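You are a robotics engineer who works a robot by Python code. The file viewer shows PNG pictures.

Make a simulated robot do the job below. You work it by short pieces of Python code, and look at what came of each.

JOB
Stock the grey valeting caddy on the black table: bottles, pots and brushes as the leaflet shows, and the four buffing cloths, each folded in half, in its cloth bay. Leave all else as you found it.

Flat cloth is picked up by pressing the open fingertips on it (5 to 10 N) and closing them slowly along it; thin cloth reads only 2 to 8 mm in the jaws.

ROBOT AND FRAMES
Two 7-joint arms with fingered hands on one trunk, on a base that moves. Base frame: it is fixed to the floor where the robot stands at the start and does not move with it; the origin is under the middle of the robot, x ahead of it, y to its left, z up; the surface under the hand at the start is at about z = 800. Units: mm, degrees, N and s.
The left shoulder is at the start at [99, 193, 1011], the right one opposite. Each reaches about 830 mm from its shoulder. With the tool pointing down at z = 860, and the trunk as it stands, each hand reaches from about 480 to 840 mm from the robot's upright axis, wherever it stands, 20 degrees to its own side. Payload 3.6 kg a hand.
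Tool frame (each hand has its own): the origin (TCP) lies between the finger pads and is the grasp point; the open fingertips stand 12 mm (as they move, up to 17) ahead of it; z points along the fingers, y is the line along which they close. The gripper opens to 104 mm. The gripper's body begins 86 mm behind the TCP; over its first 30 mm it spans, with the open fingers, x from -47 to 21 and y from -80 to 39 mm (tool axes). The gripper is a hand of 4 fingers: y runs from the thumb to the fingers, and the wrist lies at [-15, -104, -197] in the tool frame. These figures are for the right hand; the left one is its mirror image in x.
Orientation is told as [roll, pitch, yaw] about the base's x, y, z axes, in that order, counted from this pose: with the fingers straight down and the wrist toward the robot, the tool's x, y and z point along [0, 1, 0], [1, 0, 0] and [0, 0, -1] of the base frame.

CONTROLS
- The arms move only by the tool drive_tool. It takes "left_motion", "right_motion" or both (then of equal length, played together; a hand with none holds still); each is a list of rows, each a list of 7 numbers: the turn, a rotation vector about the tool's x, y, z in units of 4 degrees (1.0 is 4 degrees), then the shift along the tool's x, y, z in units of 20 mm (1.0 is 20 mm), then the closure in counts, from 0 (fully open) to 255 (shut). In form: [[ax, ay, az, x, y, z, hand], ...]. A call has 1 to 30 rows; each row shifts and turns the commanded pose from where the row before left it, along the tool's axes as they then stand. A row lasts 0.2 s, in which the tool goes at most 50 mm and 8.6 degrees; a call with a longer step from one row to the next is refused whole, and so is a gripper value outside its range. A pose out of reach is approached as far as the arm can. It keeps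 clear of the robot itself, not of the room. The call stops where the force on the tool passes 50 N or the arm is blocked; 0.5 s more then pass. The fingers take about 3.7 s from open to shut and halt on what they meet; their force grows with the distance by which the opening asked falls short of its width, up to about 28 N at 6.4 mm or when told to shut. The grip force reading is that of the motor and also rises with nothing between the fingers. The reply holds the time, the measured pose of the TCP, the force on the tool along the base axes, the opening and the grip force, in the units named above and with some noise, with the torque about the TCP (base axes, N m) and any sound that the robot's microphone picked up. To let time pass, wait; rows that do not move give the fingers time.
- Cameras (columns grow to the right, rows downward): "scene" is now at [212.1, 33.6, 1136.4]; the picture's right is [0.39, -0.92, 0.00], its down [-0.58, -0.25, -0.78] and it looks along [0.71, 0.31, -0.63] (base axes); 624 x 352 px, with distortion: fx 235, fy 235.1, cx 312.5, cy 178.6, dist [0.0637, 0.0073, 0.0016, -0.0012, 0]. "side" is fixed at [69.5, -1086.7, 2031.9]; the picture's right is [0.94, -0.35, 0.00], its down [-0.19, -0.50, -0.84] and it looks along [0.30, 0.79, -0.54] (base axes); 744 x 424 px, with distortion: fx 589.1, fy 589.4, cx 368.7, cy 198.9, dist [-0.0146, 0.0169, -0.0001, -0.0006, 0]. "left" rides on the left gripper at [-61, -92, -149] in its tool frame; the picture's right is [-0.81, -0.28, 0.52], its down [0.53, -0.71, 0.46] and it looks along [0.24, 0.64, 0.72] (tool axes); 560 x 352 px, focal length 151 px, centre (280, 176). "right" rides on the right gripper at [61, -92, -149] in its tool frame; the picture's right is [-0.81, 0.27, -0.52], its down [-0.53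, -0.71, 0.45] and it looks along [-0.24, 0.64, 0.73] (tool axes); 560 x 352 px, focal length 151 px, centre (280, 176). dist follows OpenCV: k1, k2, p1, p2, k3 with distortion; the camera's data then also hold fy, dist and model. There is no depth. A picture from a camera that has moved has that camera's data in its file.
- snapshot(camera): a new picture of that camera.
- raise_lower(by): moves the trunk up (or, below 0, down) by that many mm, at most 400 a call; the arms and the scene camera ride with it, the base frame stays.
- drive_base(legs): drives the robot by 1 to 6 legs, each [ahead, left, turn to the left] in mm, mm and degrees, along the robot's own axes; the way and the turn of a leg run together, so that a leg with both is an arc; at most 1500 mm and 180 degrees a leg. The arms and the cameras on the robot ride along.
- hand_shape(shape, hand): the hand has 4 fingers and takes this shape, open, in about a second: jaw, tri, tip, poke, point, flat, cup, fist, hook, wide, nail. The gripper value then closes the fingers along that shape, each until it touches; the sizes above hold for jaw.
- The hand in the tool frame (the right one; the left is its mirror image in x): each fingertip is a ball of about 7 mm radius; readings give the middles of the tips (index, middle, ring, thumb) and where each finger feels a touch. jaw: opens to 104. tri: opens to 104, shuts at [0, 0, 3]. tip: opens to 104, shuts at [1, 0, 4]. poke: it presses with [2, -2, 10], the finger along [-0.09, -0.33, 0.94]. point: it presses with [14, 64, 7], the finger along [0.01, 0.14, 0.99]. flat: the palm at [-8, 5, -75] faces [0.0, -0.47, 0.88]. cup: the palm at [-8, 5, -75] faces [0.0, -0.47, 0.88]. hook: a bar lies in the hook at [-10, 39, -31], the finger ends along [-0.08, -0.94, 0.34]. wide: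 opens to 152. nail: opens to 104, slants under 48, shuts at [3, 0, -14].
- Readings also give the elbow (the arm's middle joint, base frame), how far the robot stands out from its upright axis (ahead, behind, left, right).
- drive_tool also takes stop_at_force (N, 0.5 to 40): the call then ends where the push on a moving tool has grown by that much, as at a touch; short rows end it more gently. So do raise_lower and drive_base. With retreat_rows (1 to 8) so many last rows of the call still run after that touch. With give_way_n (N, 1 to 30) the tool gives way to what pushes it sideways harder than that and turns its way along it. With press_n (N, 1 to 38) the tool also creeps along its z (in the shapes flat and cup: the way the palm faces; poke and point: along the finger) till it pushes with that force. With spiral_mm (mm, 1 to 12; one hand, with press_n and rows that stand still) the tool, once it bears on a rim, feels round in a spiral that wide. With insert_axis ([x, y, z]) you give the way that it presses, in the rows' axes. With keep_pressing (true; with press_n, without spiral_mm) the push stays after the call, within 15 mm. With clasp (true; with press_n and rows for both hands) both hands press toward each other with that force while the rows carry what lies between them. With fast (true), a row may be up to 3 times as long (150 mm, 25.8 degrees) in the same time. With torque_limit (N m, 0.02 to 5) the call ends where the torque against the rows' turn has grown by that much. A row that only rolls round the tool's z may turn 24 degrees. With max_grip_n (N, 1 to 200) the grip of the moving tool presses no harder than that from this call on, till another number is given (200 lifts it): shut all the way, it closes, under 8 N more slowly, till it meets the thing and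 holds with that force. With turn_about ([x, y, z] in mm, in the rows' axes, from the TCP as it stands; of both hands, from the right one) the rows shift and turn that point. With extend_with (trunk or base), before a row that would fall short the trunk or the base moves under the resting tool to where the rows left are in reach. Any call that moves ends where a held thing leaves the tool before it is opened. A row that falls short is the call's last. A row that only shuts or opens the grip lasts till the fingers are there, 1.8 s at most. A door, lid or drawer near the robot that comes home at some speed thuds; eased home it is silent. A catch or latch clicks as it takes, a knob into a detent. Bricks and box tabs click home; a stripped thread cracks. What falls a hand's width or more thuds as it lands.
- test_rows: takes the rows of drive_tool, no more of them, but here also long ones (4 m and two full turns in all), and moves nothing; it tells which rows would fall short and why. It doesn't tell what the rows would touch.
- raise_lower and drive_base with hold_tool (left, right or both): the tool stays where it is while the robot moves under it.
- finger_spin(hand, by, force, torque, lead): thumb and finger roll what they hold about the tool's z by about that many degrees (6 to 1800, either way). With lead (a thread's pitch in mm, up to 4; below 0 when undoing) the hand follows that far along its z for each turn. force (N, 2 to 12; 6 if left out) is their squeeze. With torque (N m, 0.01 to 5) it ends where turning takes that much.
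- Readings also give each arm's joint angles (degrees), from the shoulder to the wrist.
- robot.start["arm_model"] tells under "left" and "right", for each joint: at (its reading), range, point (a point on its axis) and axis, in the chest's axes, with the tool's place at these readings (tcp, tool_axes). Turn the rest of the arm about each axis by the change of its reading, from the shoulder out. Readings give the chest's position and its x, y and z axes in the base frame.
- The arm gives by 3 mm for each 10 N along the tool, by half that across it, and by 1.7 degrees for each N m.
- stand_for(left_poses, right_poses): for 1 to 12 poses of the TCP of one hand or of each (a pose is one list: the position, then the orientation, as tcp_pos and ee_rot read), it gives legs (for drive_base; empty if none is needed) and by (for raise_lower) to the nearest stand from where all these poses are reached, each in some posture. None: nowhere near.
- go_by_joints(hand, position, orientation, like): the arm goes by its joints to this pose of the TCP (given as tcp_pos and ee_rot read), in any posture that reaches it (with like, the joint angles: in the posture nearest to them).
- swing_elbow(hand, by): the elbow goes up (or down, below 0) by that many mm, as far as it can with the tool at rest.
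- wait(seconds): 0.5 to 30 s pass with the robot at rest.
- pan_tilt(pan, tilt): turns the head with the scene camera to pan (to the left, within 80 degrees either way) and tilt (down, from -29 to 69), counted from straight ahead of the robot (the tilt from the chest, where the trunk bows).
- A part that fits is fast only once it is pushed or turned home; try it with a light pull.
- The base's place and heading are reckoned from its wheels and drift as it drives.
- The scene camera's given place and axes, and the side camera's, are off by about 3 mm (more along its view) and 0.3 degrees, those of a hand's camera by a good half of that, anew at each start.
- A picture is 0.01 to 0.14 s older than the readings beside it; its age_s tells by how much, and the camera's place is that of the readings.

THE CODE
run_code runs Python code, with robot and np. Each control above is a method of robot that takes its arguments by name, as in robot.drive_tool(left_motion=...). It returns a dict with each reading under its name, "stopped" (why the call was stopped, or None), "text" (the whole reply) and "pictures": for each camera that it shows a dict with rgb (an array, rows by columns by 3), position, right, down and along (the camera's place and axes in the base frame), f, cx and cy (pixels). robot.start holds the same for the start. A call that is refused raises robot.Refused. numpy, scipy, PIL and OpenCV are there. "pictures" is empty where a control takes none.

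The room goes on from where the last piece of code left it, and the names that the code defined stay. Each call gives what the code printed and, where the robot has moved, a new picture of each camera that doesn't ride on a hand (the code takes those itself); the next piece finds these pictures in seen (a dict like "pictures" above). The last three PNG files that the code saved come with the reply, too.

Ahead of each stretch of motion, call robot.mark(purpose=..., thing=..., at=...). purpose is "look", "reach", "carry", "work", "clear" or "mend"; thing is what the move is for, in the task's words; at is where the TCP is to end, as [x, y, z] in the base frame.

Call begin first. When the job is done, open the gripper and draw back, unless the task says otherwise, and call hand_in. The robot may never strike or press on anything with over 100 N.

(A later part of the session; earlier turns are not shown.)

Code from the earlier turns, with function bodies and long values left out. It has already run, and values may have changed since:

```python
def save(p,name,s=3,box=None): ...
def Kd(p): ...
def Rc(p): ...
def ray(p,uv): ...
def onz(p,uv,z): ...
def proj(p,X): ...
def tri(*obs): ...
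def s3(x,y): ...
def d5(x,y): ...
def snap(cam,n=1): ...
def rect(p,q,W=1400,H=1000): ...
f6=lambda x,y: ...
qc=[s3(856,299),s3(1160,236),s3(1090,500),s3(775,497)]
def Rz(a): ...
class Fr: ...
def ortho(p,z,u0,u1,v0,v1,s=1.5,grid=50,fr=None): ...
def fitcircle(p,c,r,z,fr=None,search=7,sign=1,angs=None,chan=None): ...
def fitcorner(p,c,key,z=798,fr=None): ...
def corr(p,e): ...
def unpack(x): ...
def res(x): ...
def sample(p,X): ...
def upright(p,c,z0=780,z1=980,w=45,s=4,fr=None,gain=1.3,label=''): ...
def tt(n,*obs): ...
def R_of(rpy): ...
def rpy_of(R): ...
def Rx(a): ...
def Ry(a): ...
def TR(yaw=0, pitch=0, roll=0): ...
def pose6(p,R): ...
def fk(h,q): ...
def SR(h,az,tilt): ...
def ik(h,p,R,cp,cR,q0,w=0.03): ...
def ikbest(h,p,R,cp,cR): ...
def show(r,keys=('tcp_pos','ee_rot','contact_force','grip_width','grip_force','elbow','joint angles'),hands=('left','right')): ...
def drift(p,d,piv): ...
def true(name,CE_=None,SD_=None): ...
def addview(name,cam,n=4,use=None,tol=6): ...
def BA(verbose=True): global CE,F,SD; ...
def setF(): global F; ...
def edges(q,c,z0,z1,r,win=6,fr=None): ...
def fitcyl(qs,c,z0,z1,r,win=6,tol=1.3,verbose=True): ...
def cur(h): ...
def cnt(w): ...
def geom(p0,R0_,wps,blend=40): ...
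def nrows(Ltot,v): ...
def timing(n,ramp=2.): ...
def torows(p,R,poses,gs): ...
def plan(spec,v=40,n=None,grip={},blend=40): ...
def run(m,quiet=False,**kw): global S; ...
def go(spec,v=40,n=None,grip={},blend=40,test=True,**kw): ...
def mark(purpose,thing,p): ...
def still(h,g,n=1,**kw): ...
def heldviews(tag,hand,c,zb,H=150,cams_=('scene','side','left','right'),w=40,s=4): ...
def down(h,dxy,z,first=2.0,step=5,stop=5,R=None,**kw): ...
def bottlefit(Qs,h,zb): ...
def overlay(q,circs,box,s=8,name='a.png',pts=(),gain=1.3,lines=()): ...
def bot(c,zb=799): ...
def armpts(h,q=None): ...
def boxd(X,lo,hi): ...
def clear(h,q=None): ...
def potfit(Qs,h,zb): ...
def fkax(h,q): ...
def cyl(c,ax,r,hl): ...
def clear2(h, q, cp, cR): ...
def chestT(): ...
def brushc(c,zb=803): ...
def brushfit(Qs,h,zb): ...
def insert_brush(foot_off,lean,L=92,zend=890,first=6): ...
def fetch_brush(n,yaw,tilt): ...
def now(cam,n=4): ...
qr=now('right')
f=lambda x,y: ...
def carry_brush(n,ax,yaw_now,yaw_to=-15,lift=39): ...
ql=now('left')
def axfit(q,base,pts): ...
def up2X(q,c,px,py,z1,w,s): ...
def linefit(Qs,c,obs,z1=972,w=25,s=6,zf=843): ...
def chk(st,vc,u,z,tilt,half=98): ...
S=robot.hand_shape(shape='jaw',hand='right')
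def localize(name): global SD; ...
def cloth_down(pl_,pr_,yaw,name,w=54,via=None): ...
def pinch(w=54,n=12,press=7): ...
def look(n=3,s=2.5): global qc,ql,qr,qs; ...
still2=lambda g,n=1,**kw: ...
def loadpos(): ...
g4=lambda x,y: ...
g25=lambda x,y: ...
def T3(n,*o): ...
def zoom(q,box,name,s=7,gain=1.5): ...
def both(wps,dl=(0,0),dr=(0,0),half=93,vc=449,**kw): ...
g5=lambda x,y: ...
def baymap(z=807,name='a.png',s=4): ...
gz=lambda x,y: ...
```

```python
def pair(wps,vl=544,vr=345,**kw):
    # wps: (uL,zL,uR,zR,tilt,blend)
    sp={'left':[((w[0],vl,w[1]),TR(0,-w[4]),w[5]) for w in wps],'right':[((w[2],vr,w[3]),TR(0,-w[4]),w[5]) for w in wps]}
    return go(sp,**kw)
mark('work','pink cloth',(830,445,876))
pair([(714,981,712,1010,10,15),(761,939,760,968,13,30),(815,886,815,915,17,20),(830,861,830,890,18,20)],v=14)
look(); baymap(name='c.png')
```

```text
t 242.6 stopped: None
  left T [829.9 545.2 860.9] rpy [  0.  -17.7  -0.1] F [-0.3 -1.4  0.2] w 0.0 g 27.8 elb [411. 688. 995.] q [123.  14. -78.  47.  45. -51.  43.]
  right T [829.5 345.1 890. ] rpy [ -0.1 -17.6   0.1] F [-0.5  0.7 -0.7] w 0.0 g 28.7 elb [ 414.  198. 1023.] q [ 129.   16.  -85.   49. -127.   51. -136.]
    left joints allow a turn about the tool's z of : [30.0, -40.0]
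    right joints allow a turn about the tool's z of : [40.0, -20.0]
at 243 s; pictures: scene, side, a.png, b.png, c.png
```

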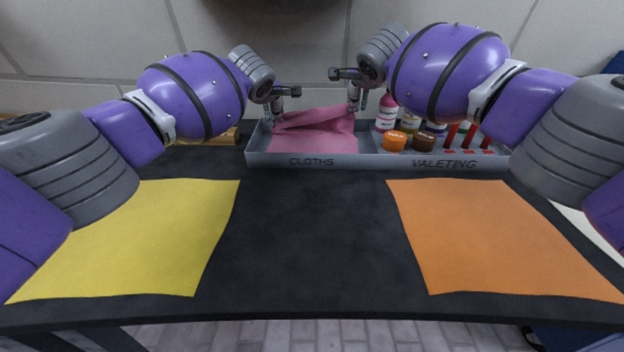

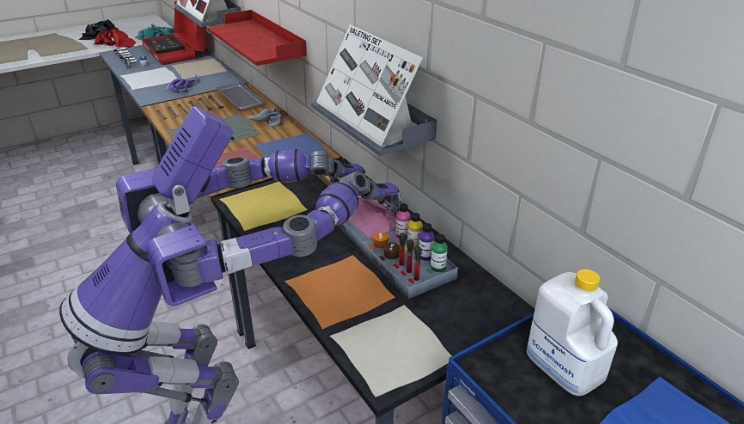

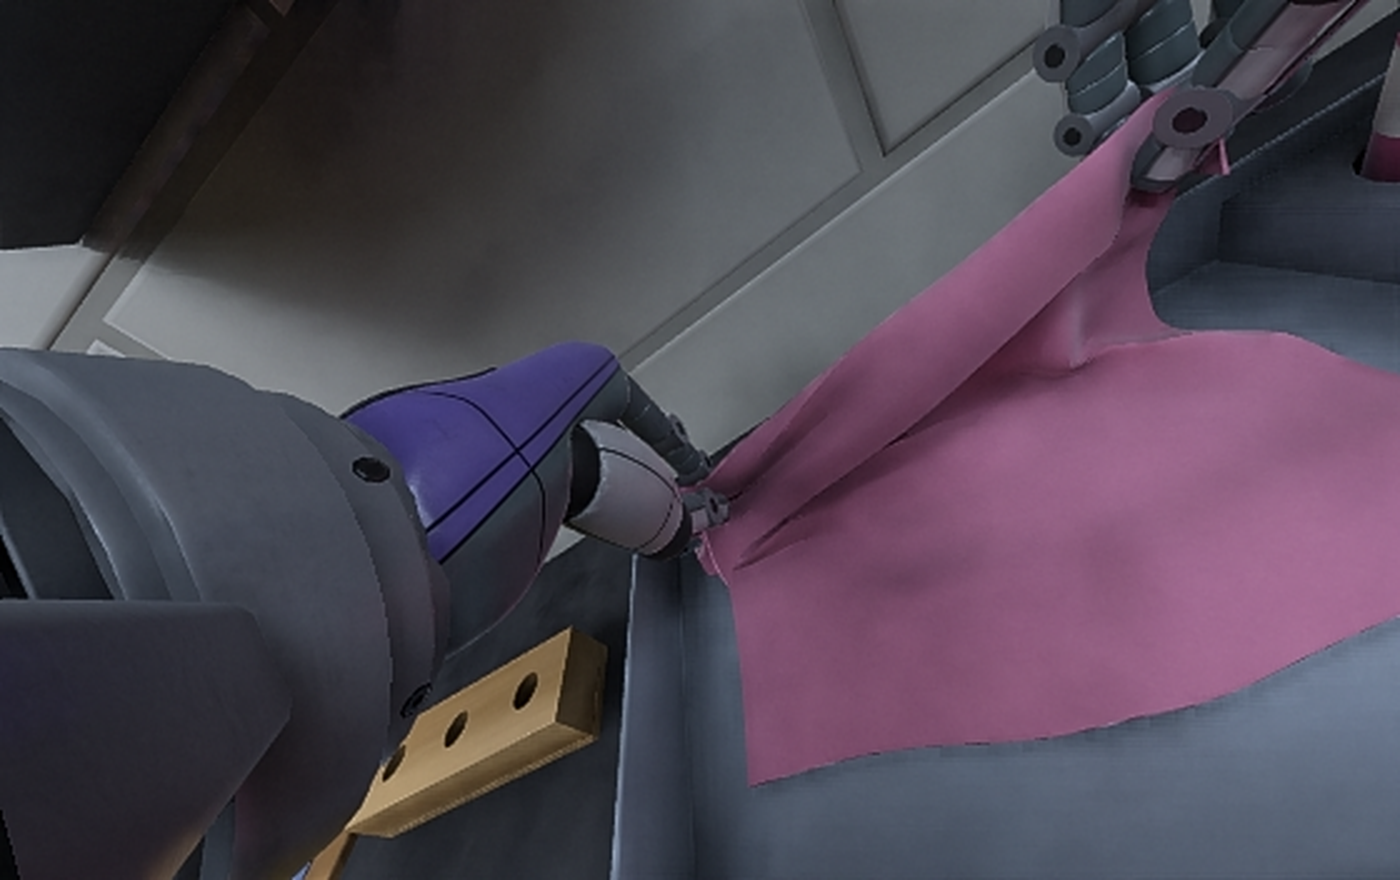

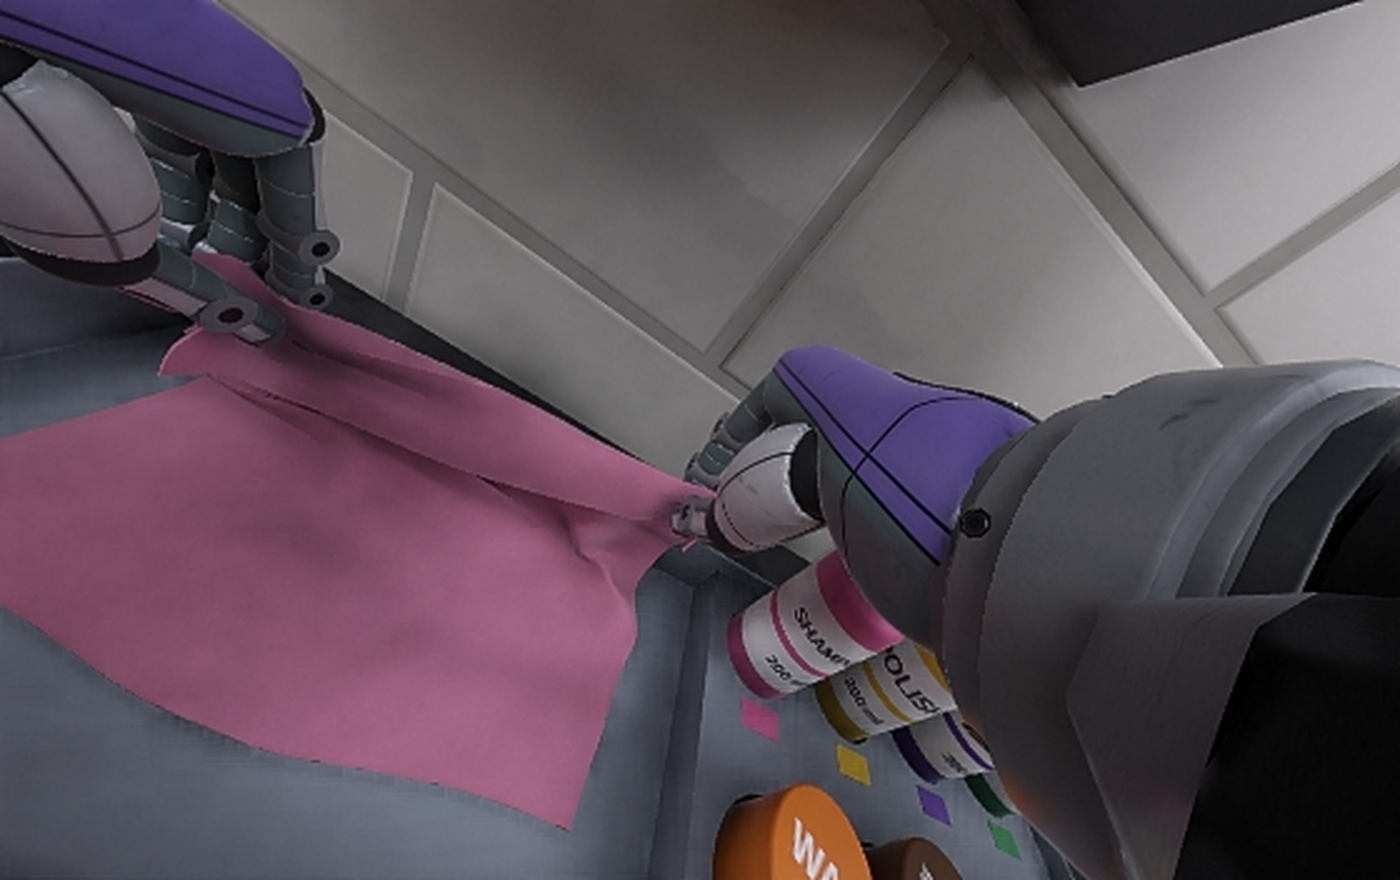

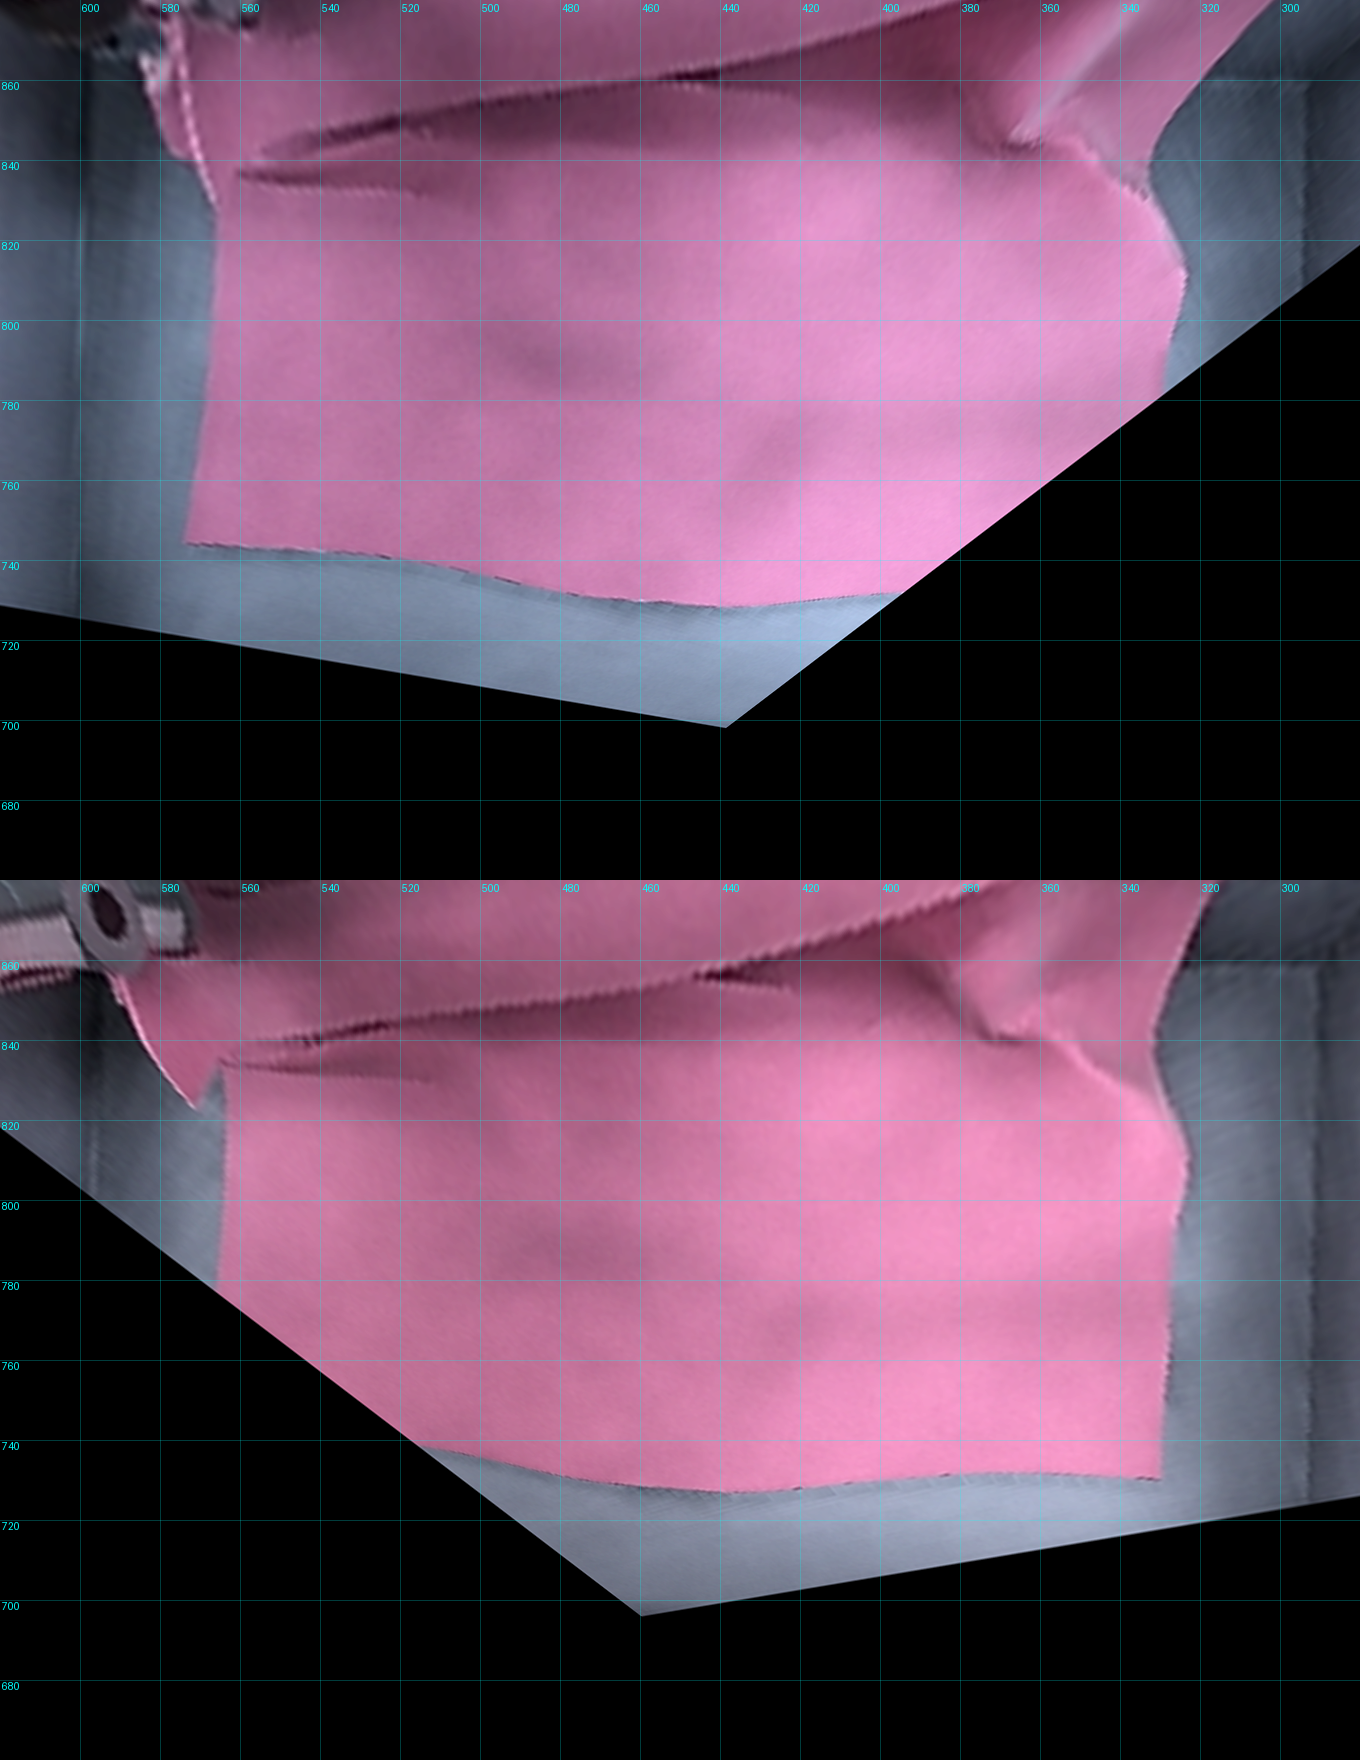

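```python
mark('work','pink cloth',(764,447,843))
pair([(800,860,795,878,8,20),(778,843,754,845,0,20)],vl=546,vr=346,v=12)
look(); baymap(name='c.png',z=809)
```

```text
t 245.1 stopped: None
  left T [777.8 545.4 842.6] rpy [-0.1 -0.4  0.4] F [-0.1 -0.8  0.2] w 0.0 g 27.9 elb [ 412.  684. 1003.] q [124.  13. -74.  46.  57. -67.  34.]
  right T [754.6 345.9 844.8] rpy [ 0.1 -0.3  0.3] F [-0.2  0.2 -0.4] w 0.0 g 27.9 elb [ 408.  172. 1018.] q [ 128.   21.  -85.   60. -117.   66. -137.]
    left joints allow a turn about the tool's z of : [30.0, -30.0]
    right joints allow a turn about the tool's z of : [50.0, -20.0]
at 245 s; pictures: scene, side, a.png, b.png, c.png
```

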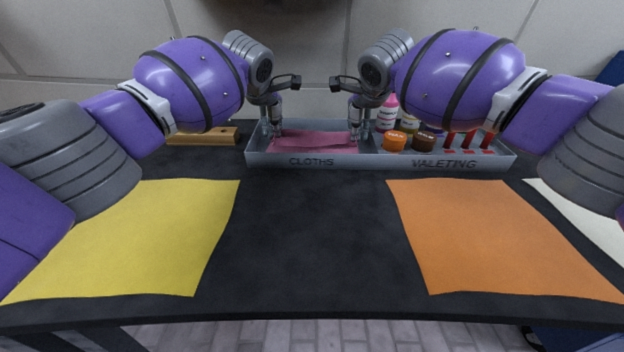

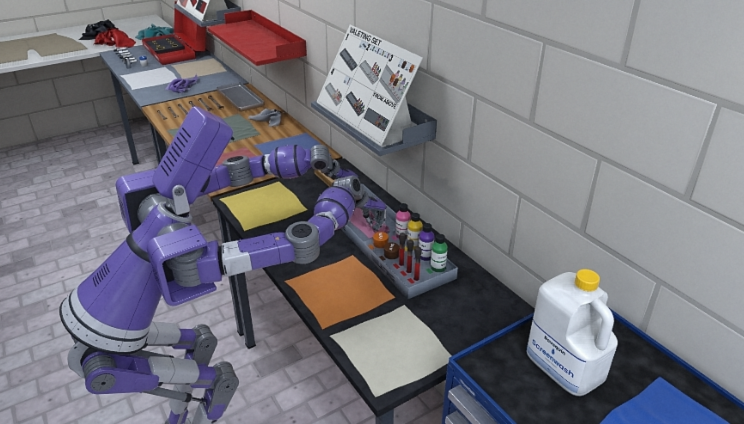

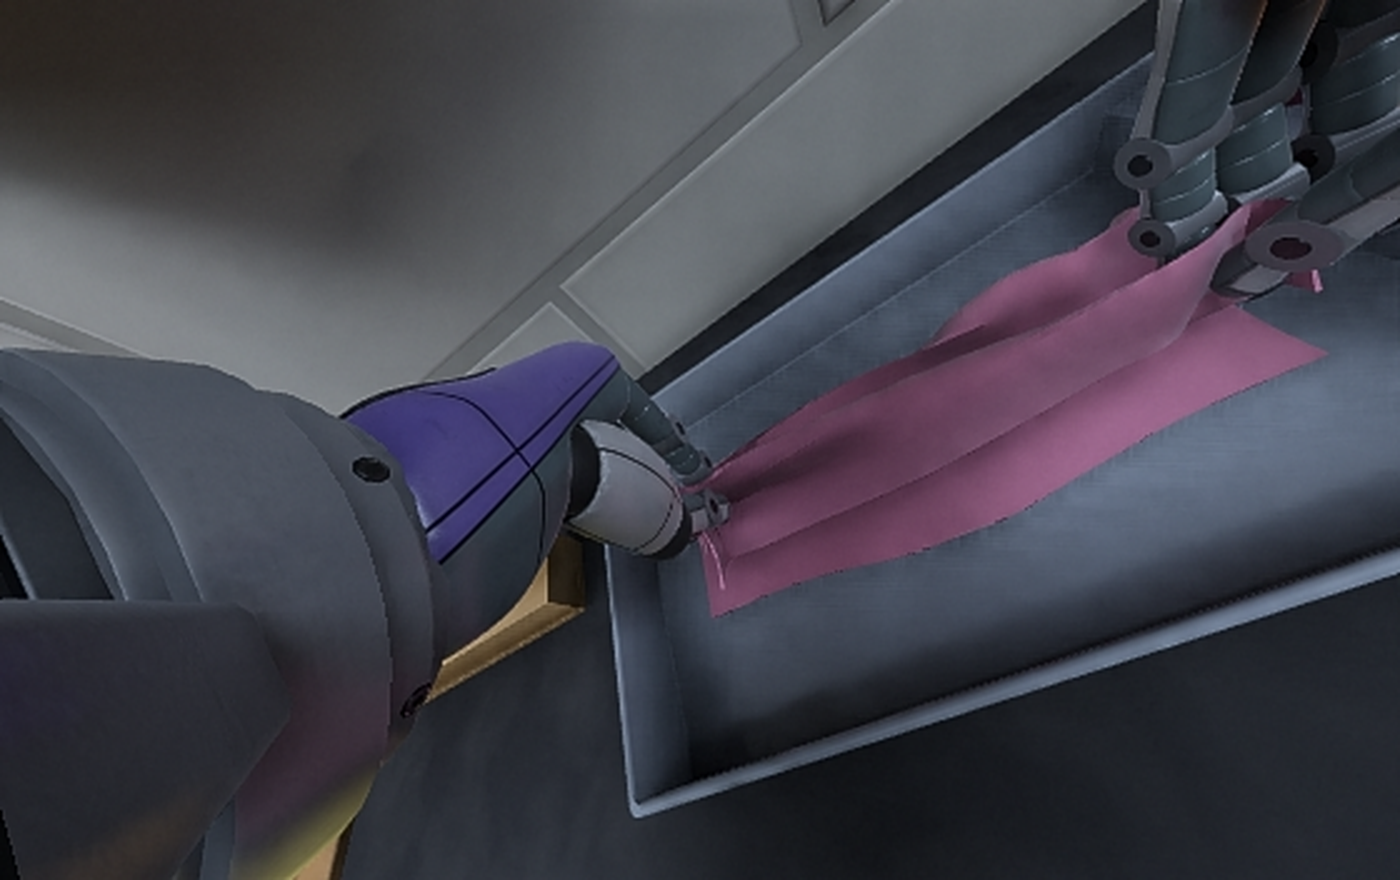

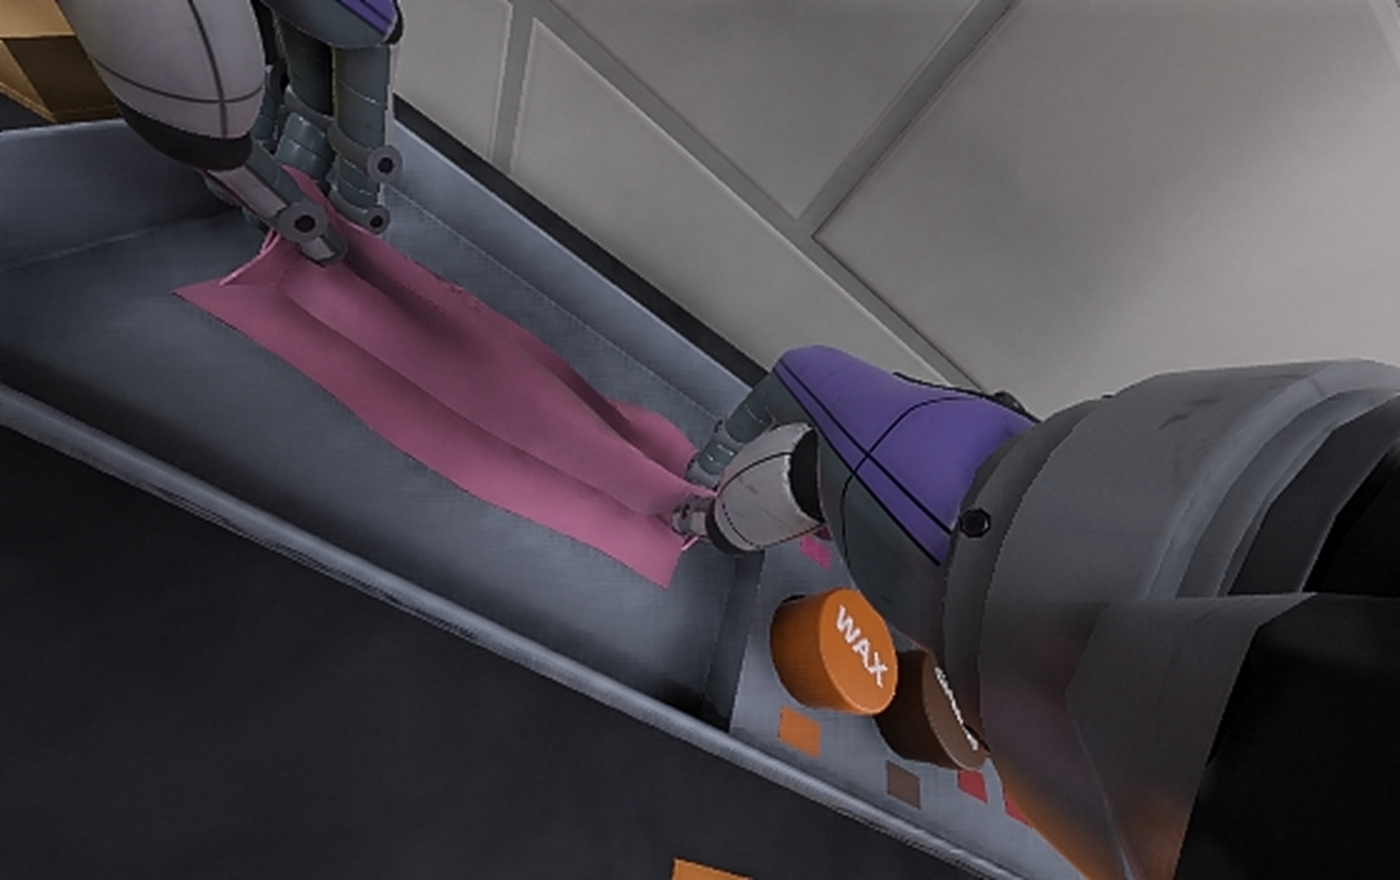

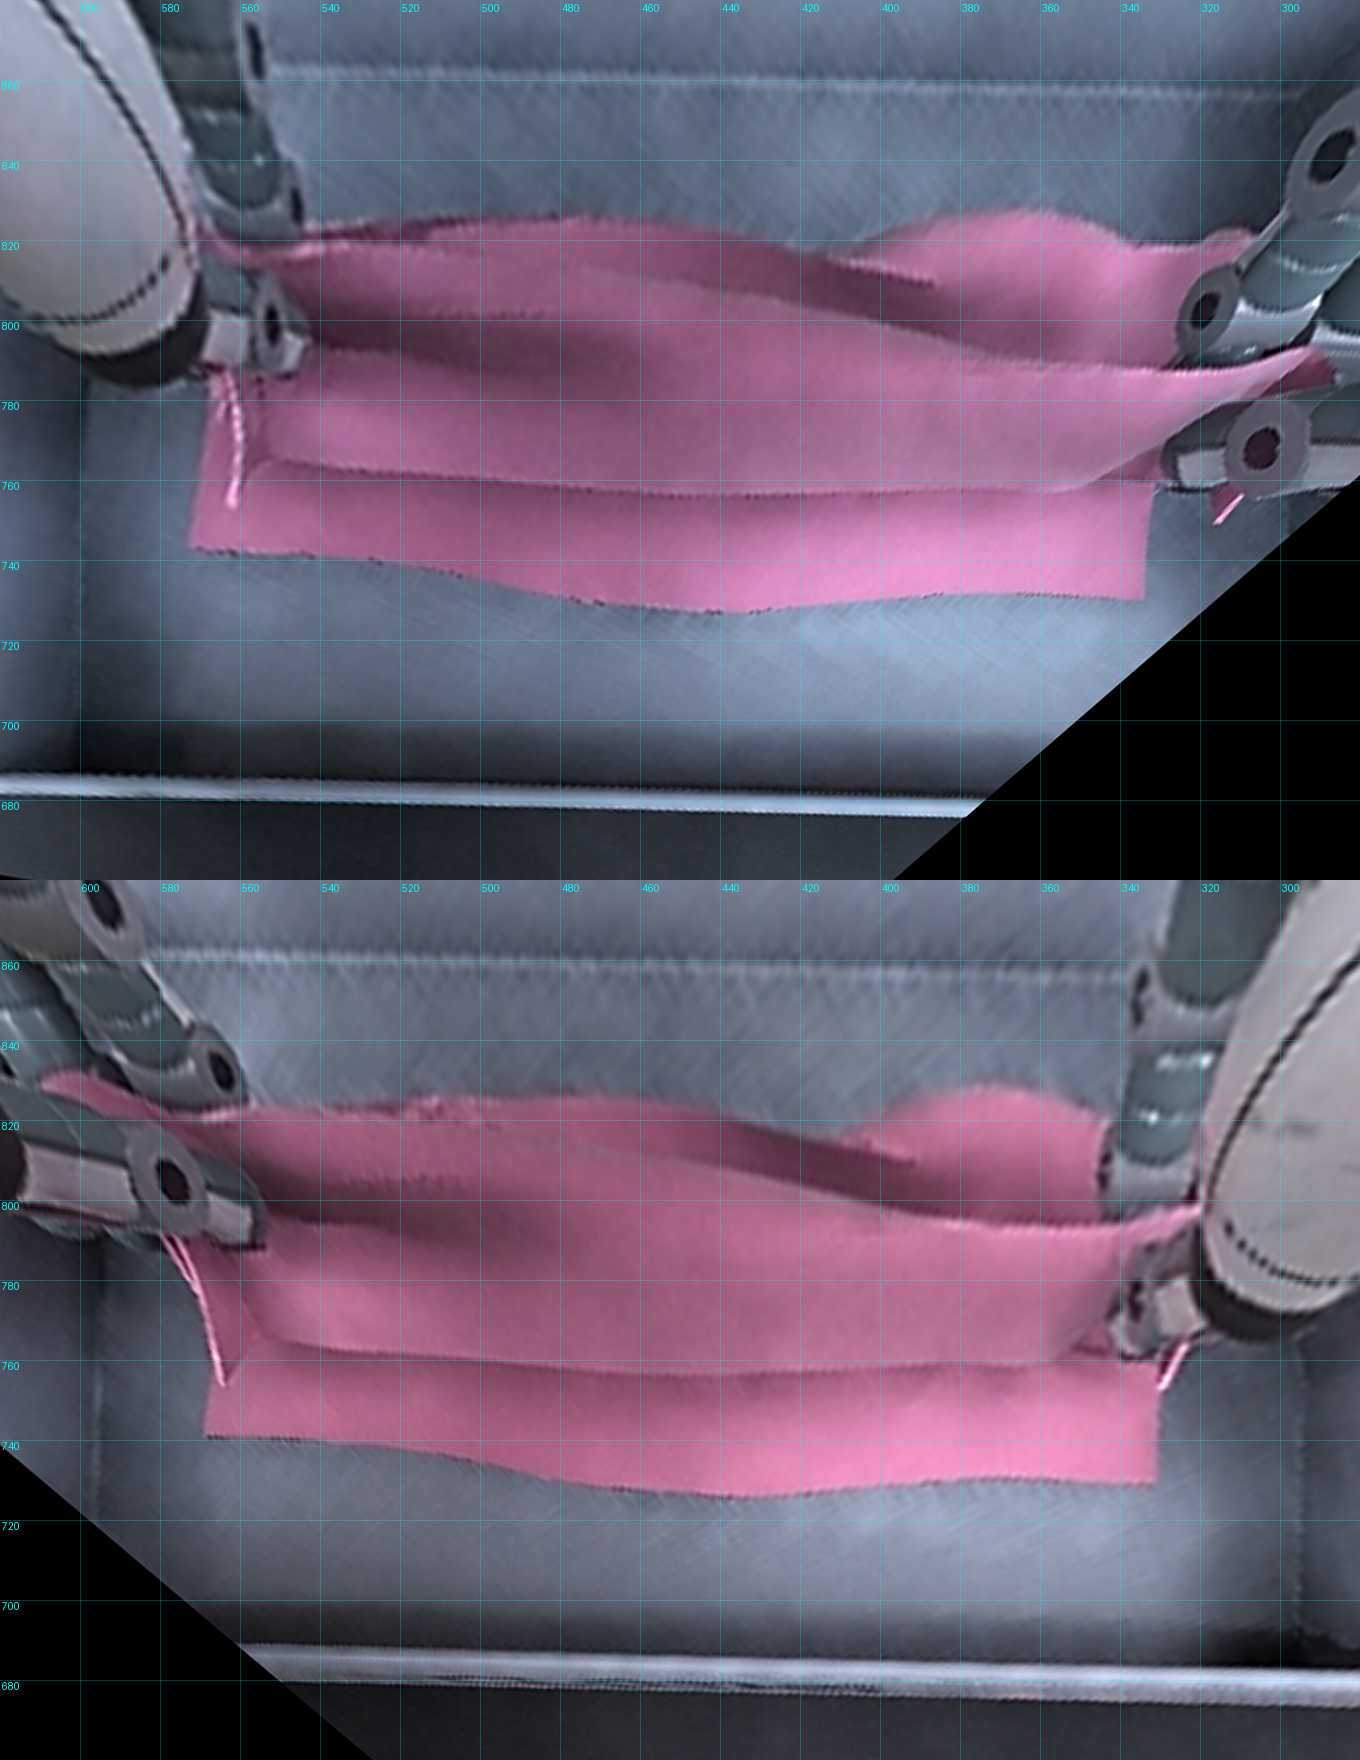

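```python
for t in (2,5,8):
  for u in (800,810,820,830):
    m=plan({'left':[((u,546,824),TR(0,-t))],'right':[((u-10,346,824),TR(0,-t))]},40,None,{},40)
    tx=robot.test_rows(**m)['text']; print(t,u,'ok' if 'every row is in reach' in tx else tx[:200].replace('\n',' '))
print({k:v for k,v in S.items() if 'stand' in k or 'robot' in k})
```

```text
2 800 ok
2 810 ok
2 820 left hand would fall short: row 3 (row 3: the arm is stretched; short by 10.0 mm and 0.0 degrees; the last pose is in reach with the trunk moved by -50.0 mm; with extend_with the robot looks for a pla
2 830 left hand would fall short: row 3, 4 (row 3: the arm is stretched; short by 15.0 mm and 0.0 degrees; the last pose is in reach with the trunk moved by -100.0 mm; with extend_with the robot looks for a
5 800 ok
5 810 ok
5 820 ok
5 830 left hand would fall short: row 3, 4 (row 3: the arm is stretched; short by 6.0 mm and 0.0 degrees; the last pose is in reach with the trunk moved by -50.0 mm; with extend_with the robot looks for a p
8 800 ok
8 810 ok
8 820 ok
8 830 ok
{'robot x, y, heading': [-87.2, 437.8, 12.0], 'stands out': [820.0, 290.0, 310.0, 350.0]}
at 245 s; pictures: scene, side
```

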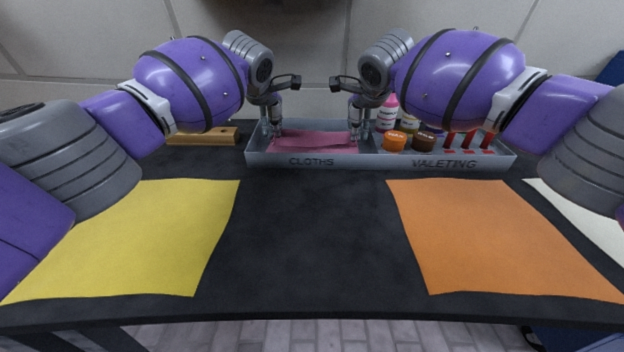

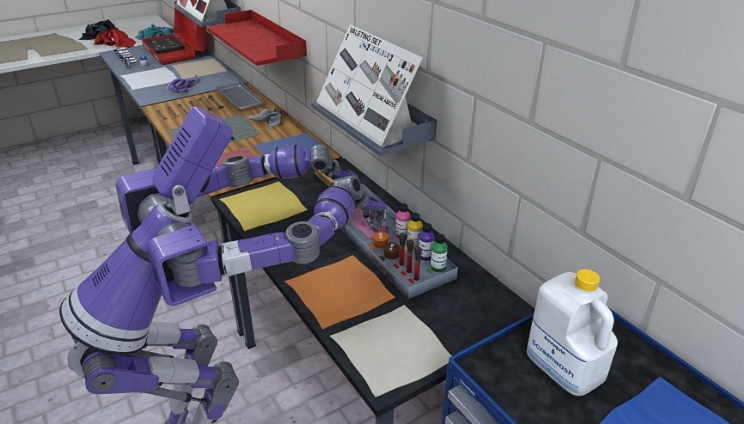

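```python
mark('mend','pink cloth',(805,447,827))
pair([(797,876,785,902,10,20),(836,860,832,888,18,10),(815,842,803,850,9,10),(819,828,794,828,5,10)],vl=546,vr=348,v=12)
look(); baymap(name='c.png',z=809)
```

```text
t 249.3 stopped: None
  left T [819.1 546.7 828.5] rpy [ 0.2 -5.   0.2] F [-0.2 -0.8  1. ] w 0.0 g 28.0 elb [ 416.  624. 1005.] q [124.   2. -71.  22.  56. -55.  23.]
  right T [793.2 348.7 828. ] rpy [ 0.1 -5.2 -0.3] F [-0.4  0.2 -0.4] w 0.0 g 28.5 elb [ 415.  201. 1006.] q [ 126.   15.  -85.   48. -120.   58. -139.]
    left joints allow a turn about the tool's z of : [10.0, -10.0]
    right joints allow a turn about the tool's z of : [40.0, -20.0]
at 249 s; pictures: scene, side, a.png, b.png, c.png
```

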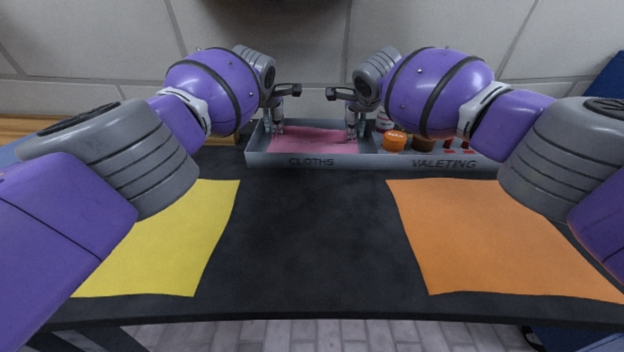

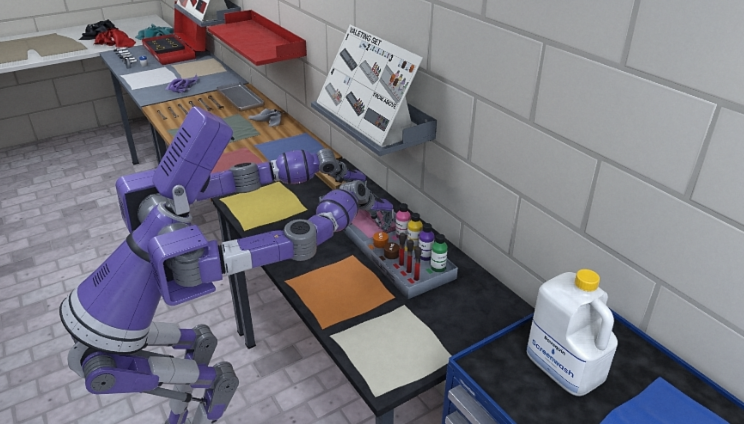

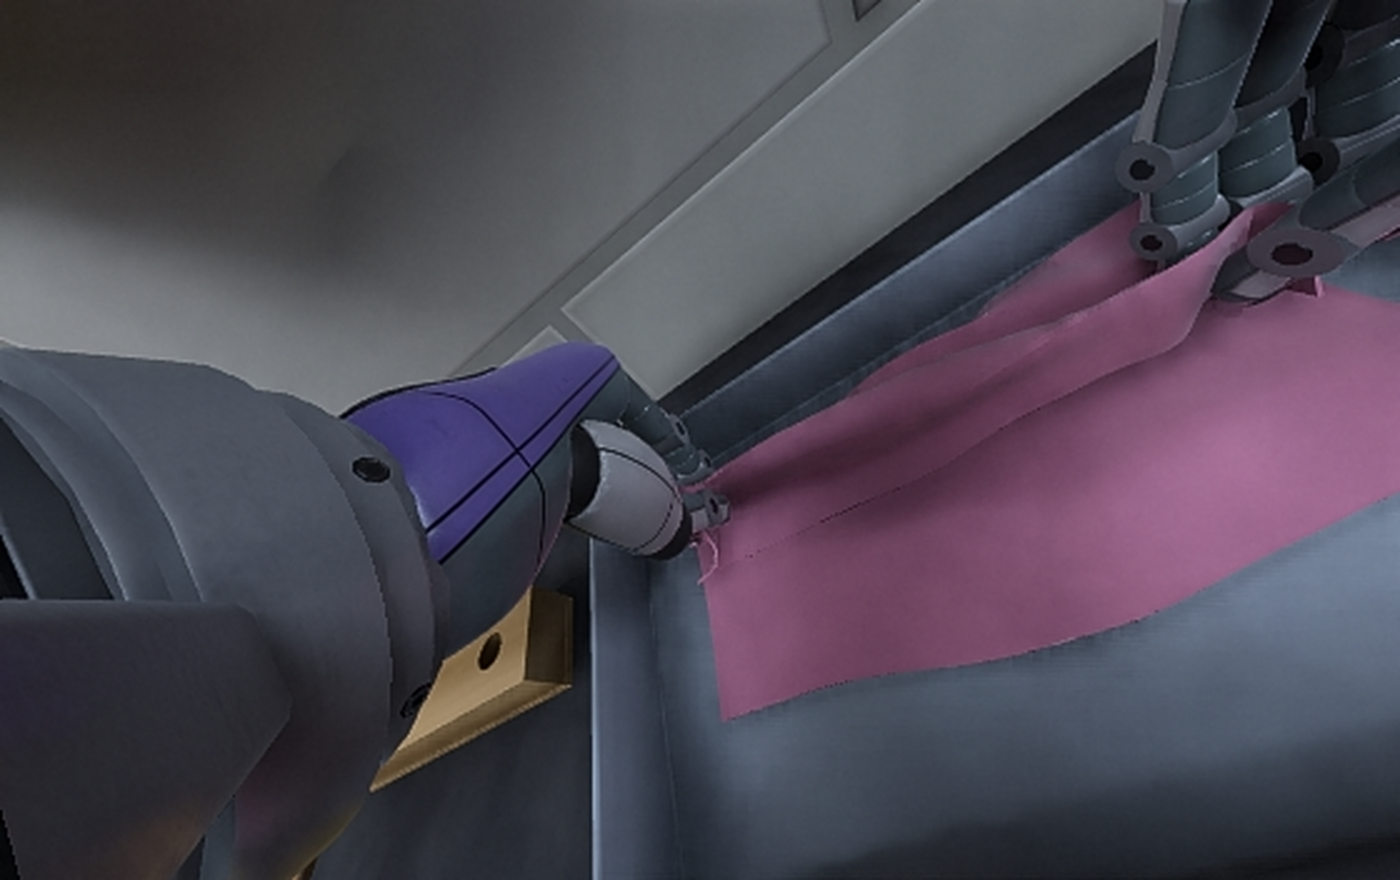

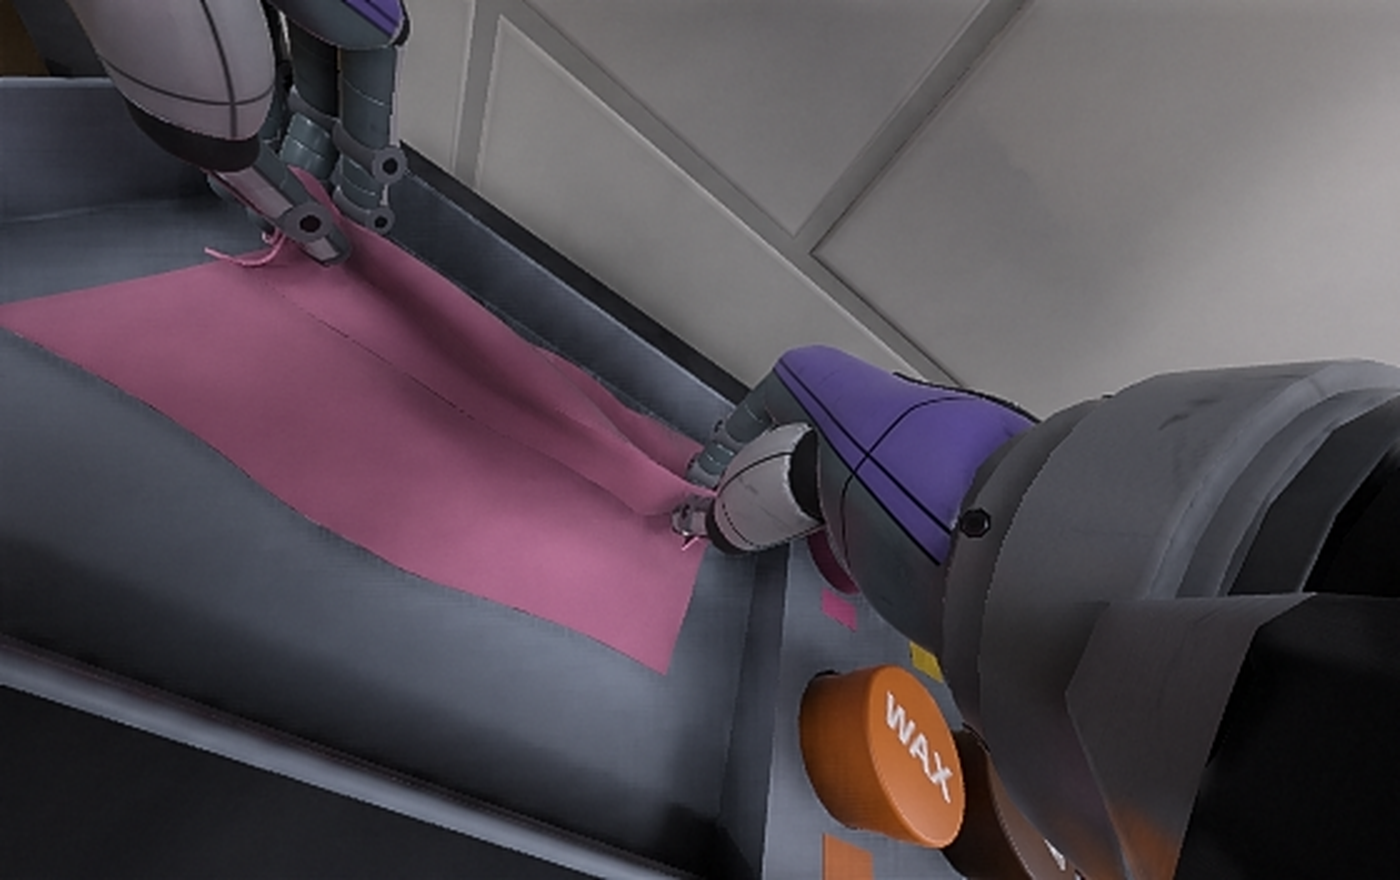

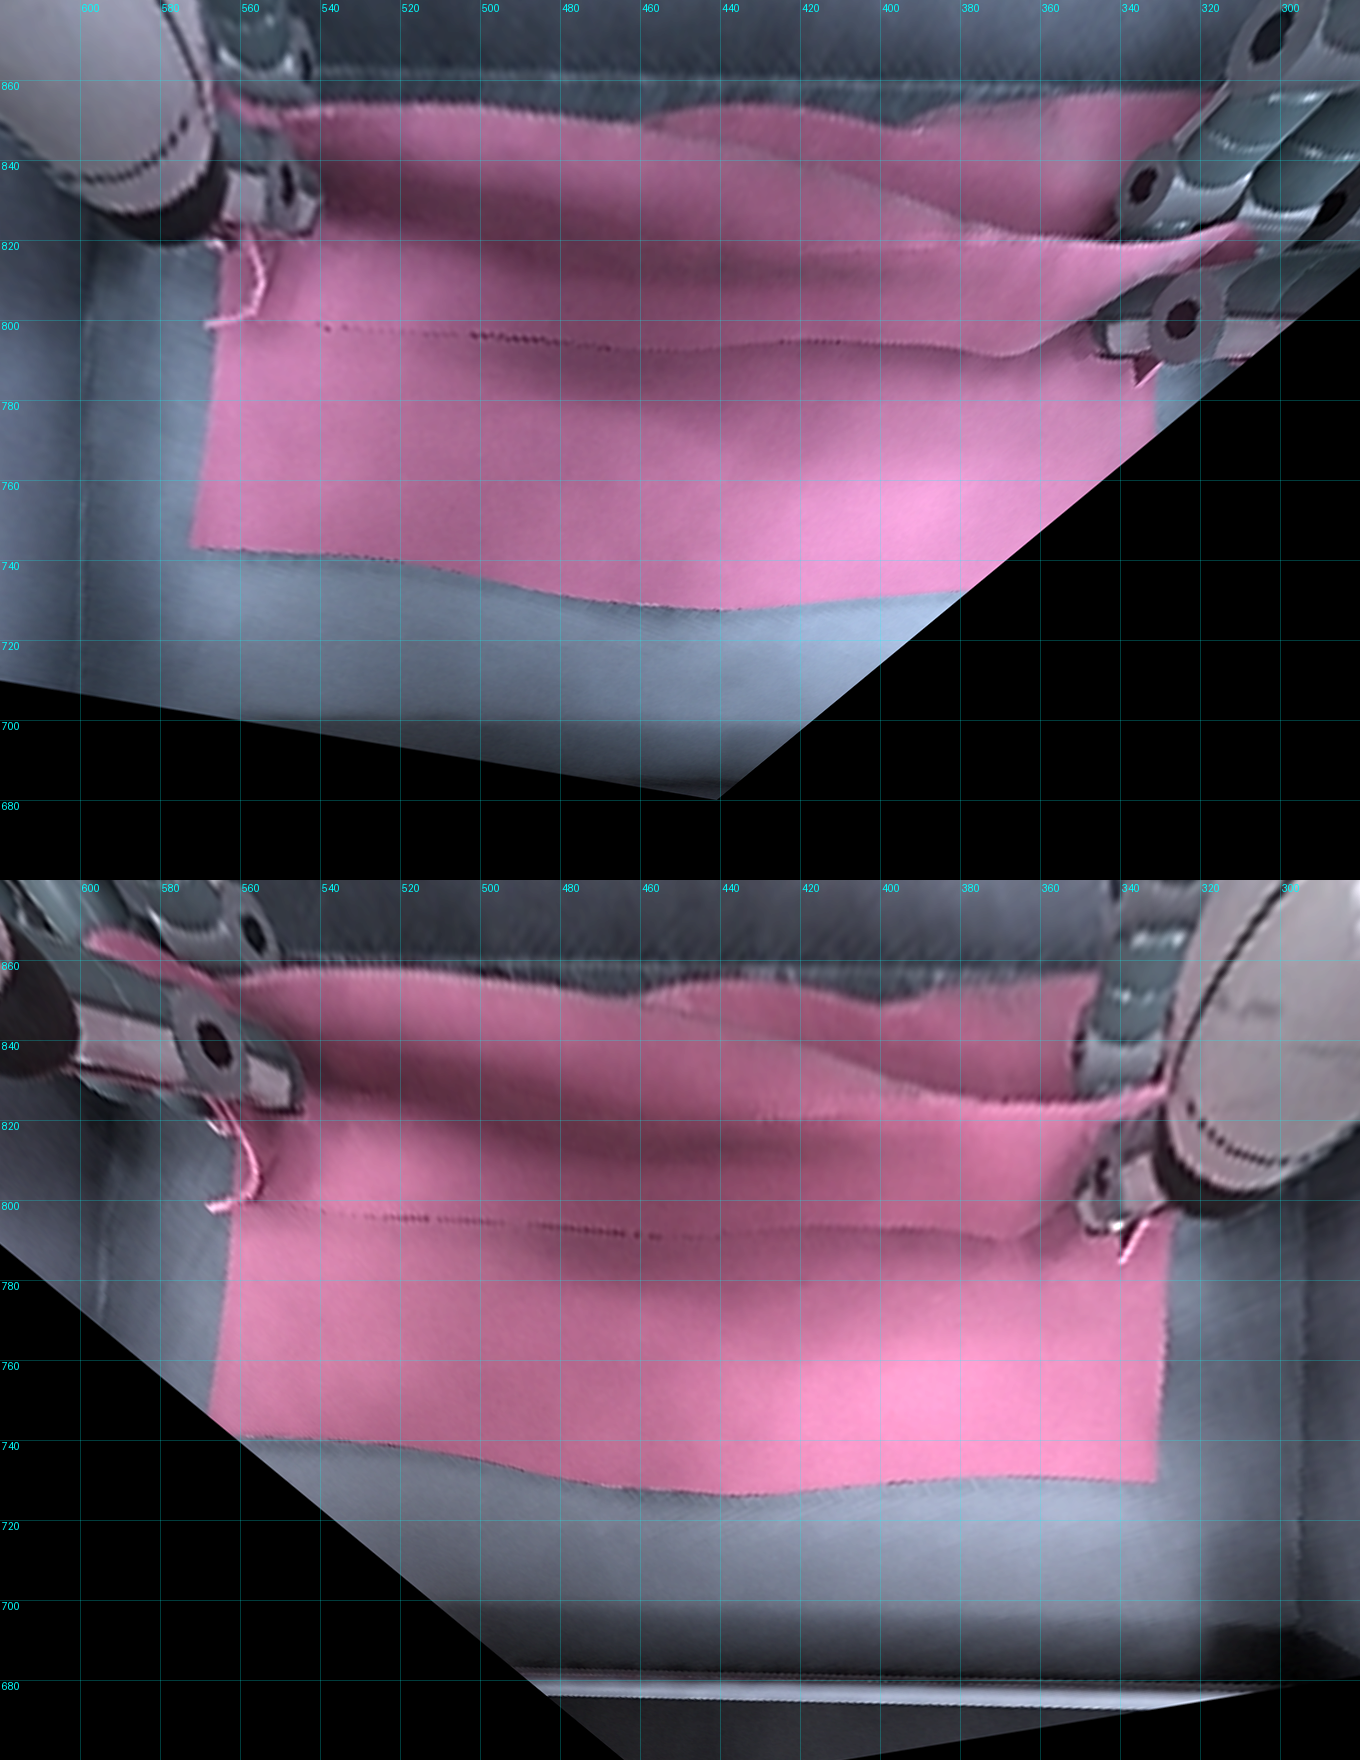

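```python
mark('work','pink cloth',(790,447,827))
pair([(804,826,779,826,2,10)],vl=546,vr=348,n=8,grip={'left':cnt(40),'right':cnt(40)})
print(S['left_fingertips'],S['right_fingertips'])
look(); baymap(name='c.png',z=809)
```

```text
t 251.2 stopped: None
  left T [804.6 546.  825.7] rpy [ 0.1 -2.2 -0.1] F [-0.4 -0.3  0. ] w 40.3 g 0.0 elb [ 416.  643. 1000.] q [123.   6. -71.  30.  56. -60.  26.]
  right T [779.3 347.2 826.4] rpy [ 0.1 -2.1 -0. ] F [-0.4 -0.   0.1] w 42.3 g 0.0 elb [ 413.  194. 1008.] q [ 126.   16.  -85.   50. -118.   61. -140.]
    left joints allow a turn about the tool's z of : [20.0, -20.0]
    right joints allow a turn about the tool's z of : [40.0, -20.0]
[[-6.0, 26.9, 3.4], [11.1, 27.0, 4.3], [26.8, 28.1, 0.1], [0.3, -28.0, 2.7]] [[6.3, 27.8, 4.0], [-11.7, 28.2, 2.8], [-27.6, 26.0, -0.1], [0.2, -27.8, 2.8]]
at 251 s; pictures: scene, side, a.png, b.png, c.png
```

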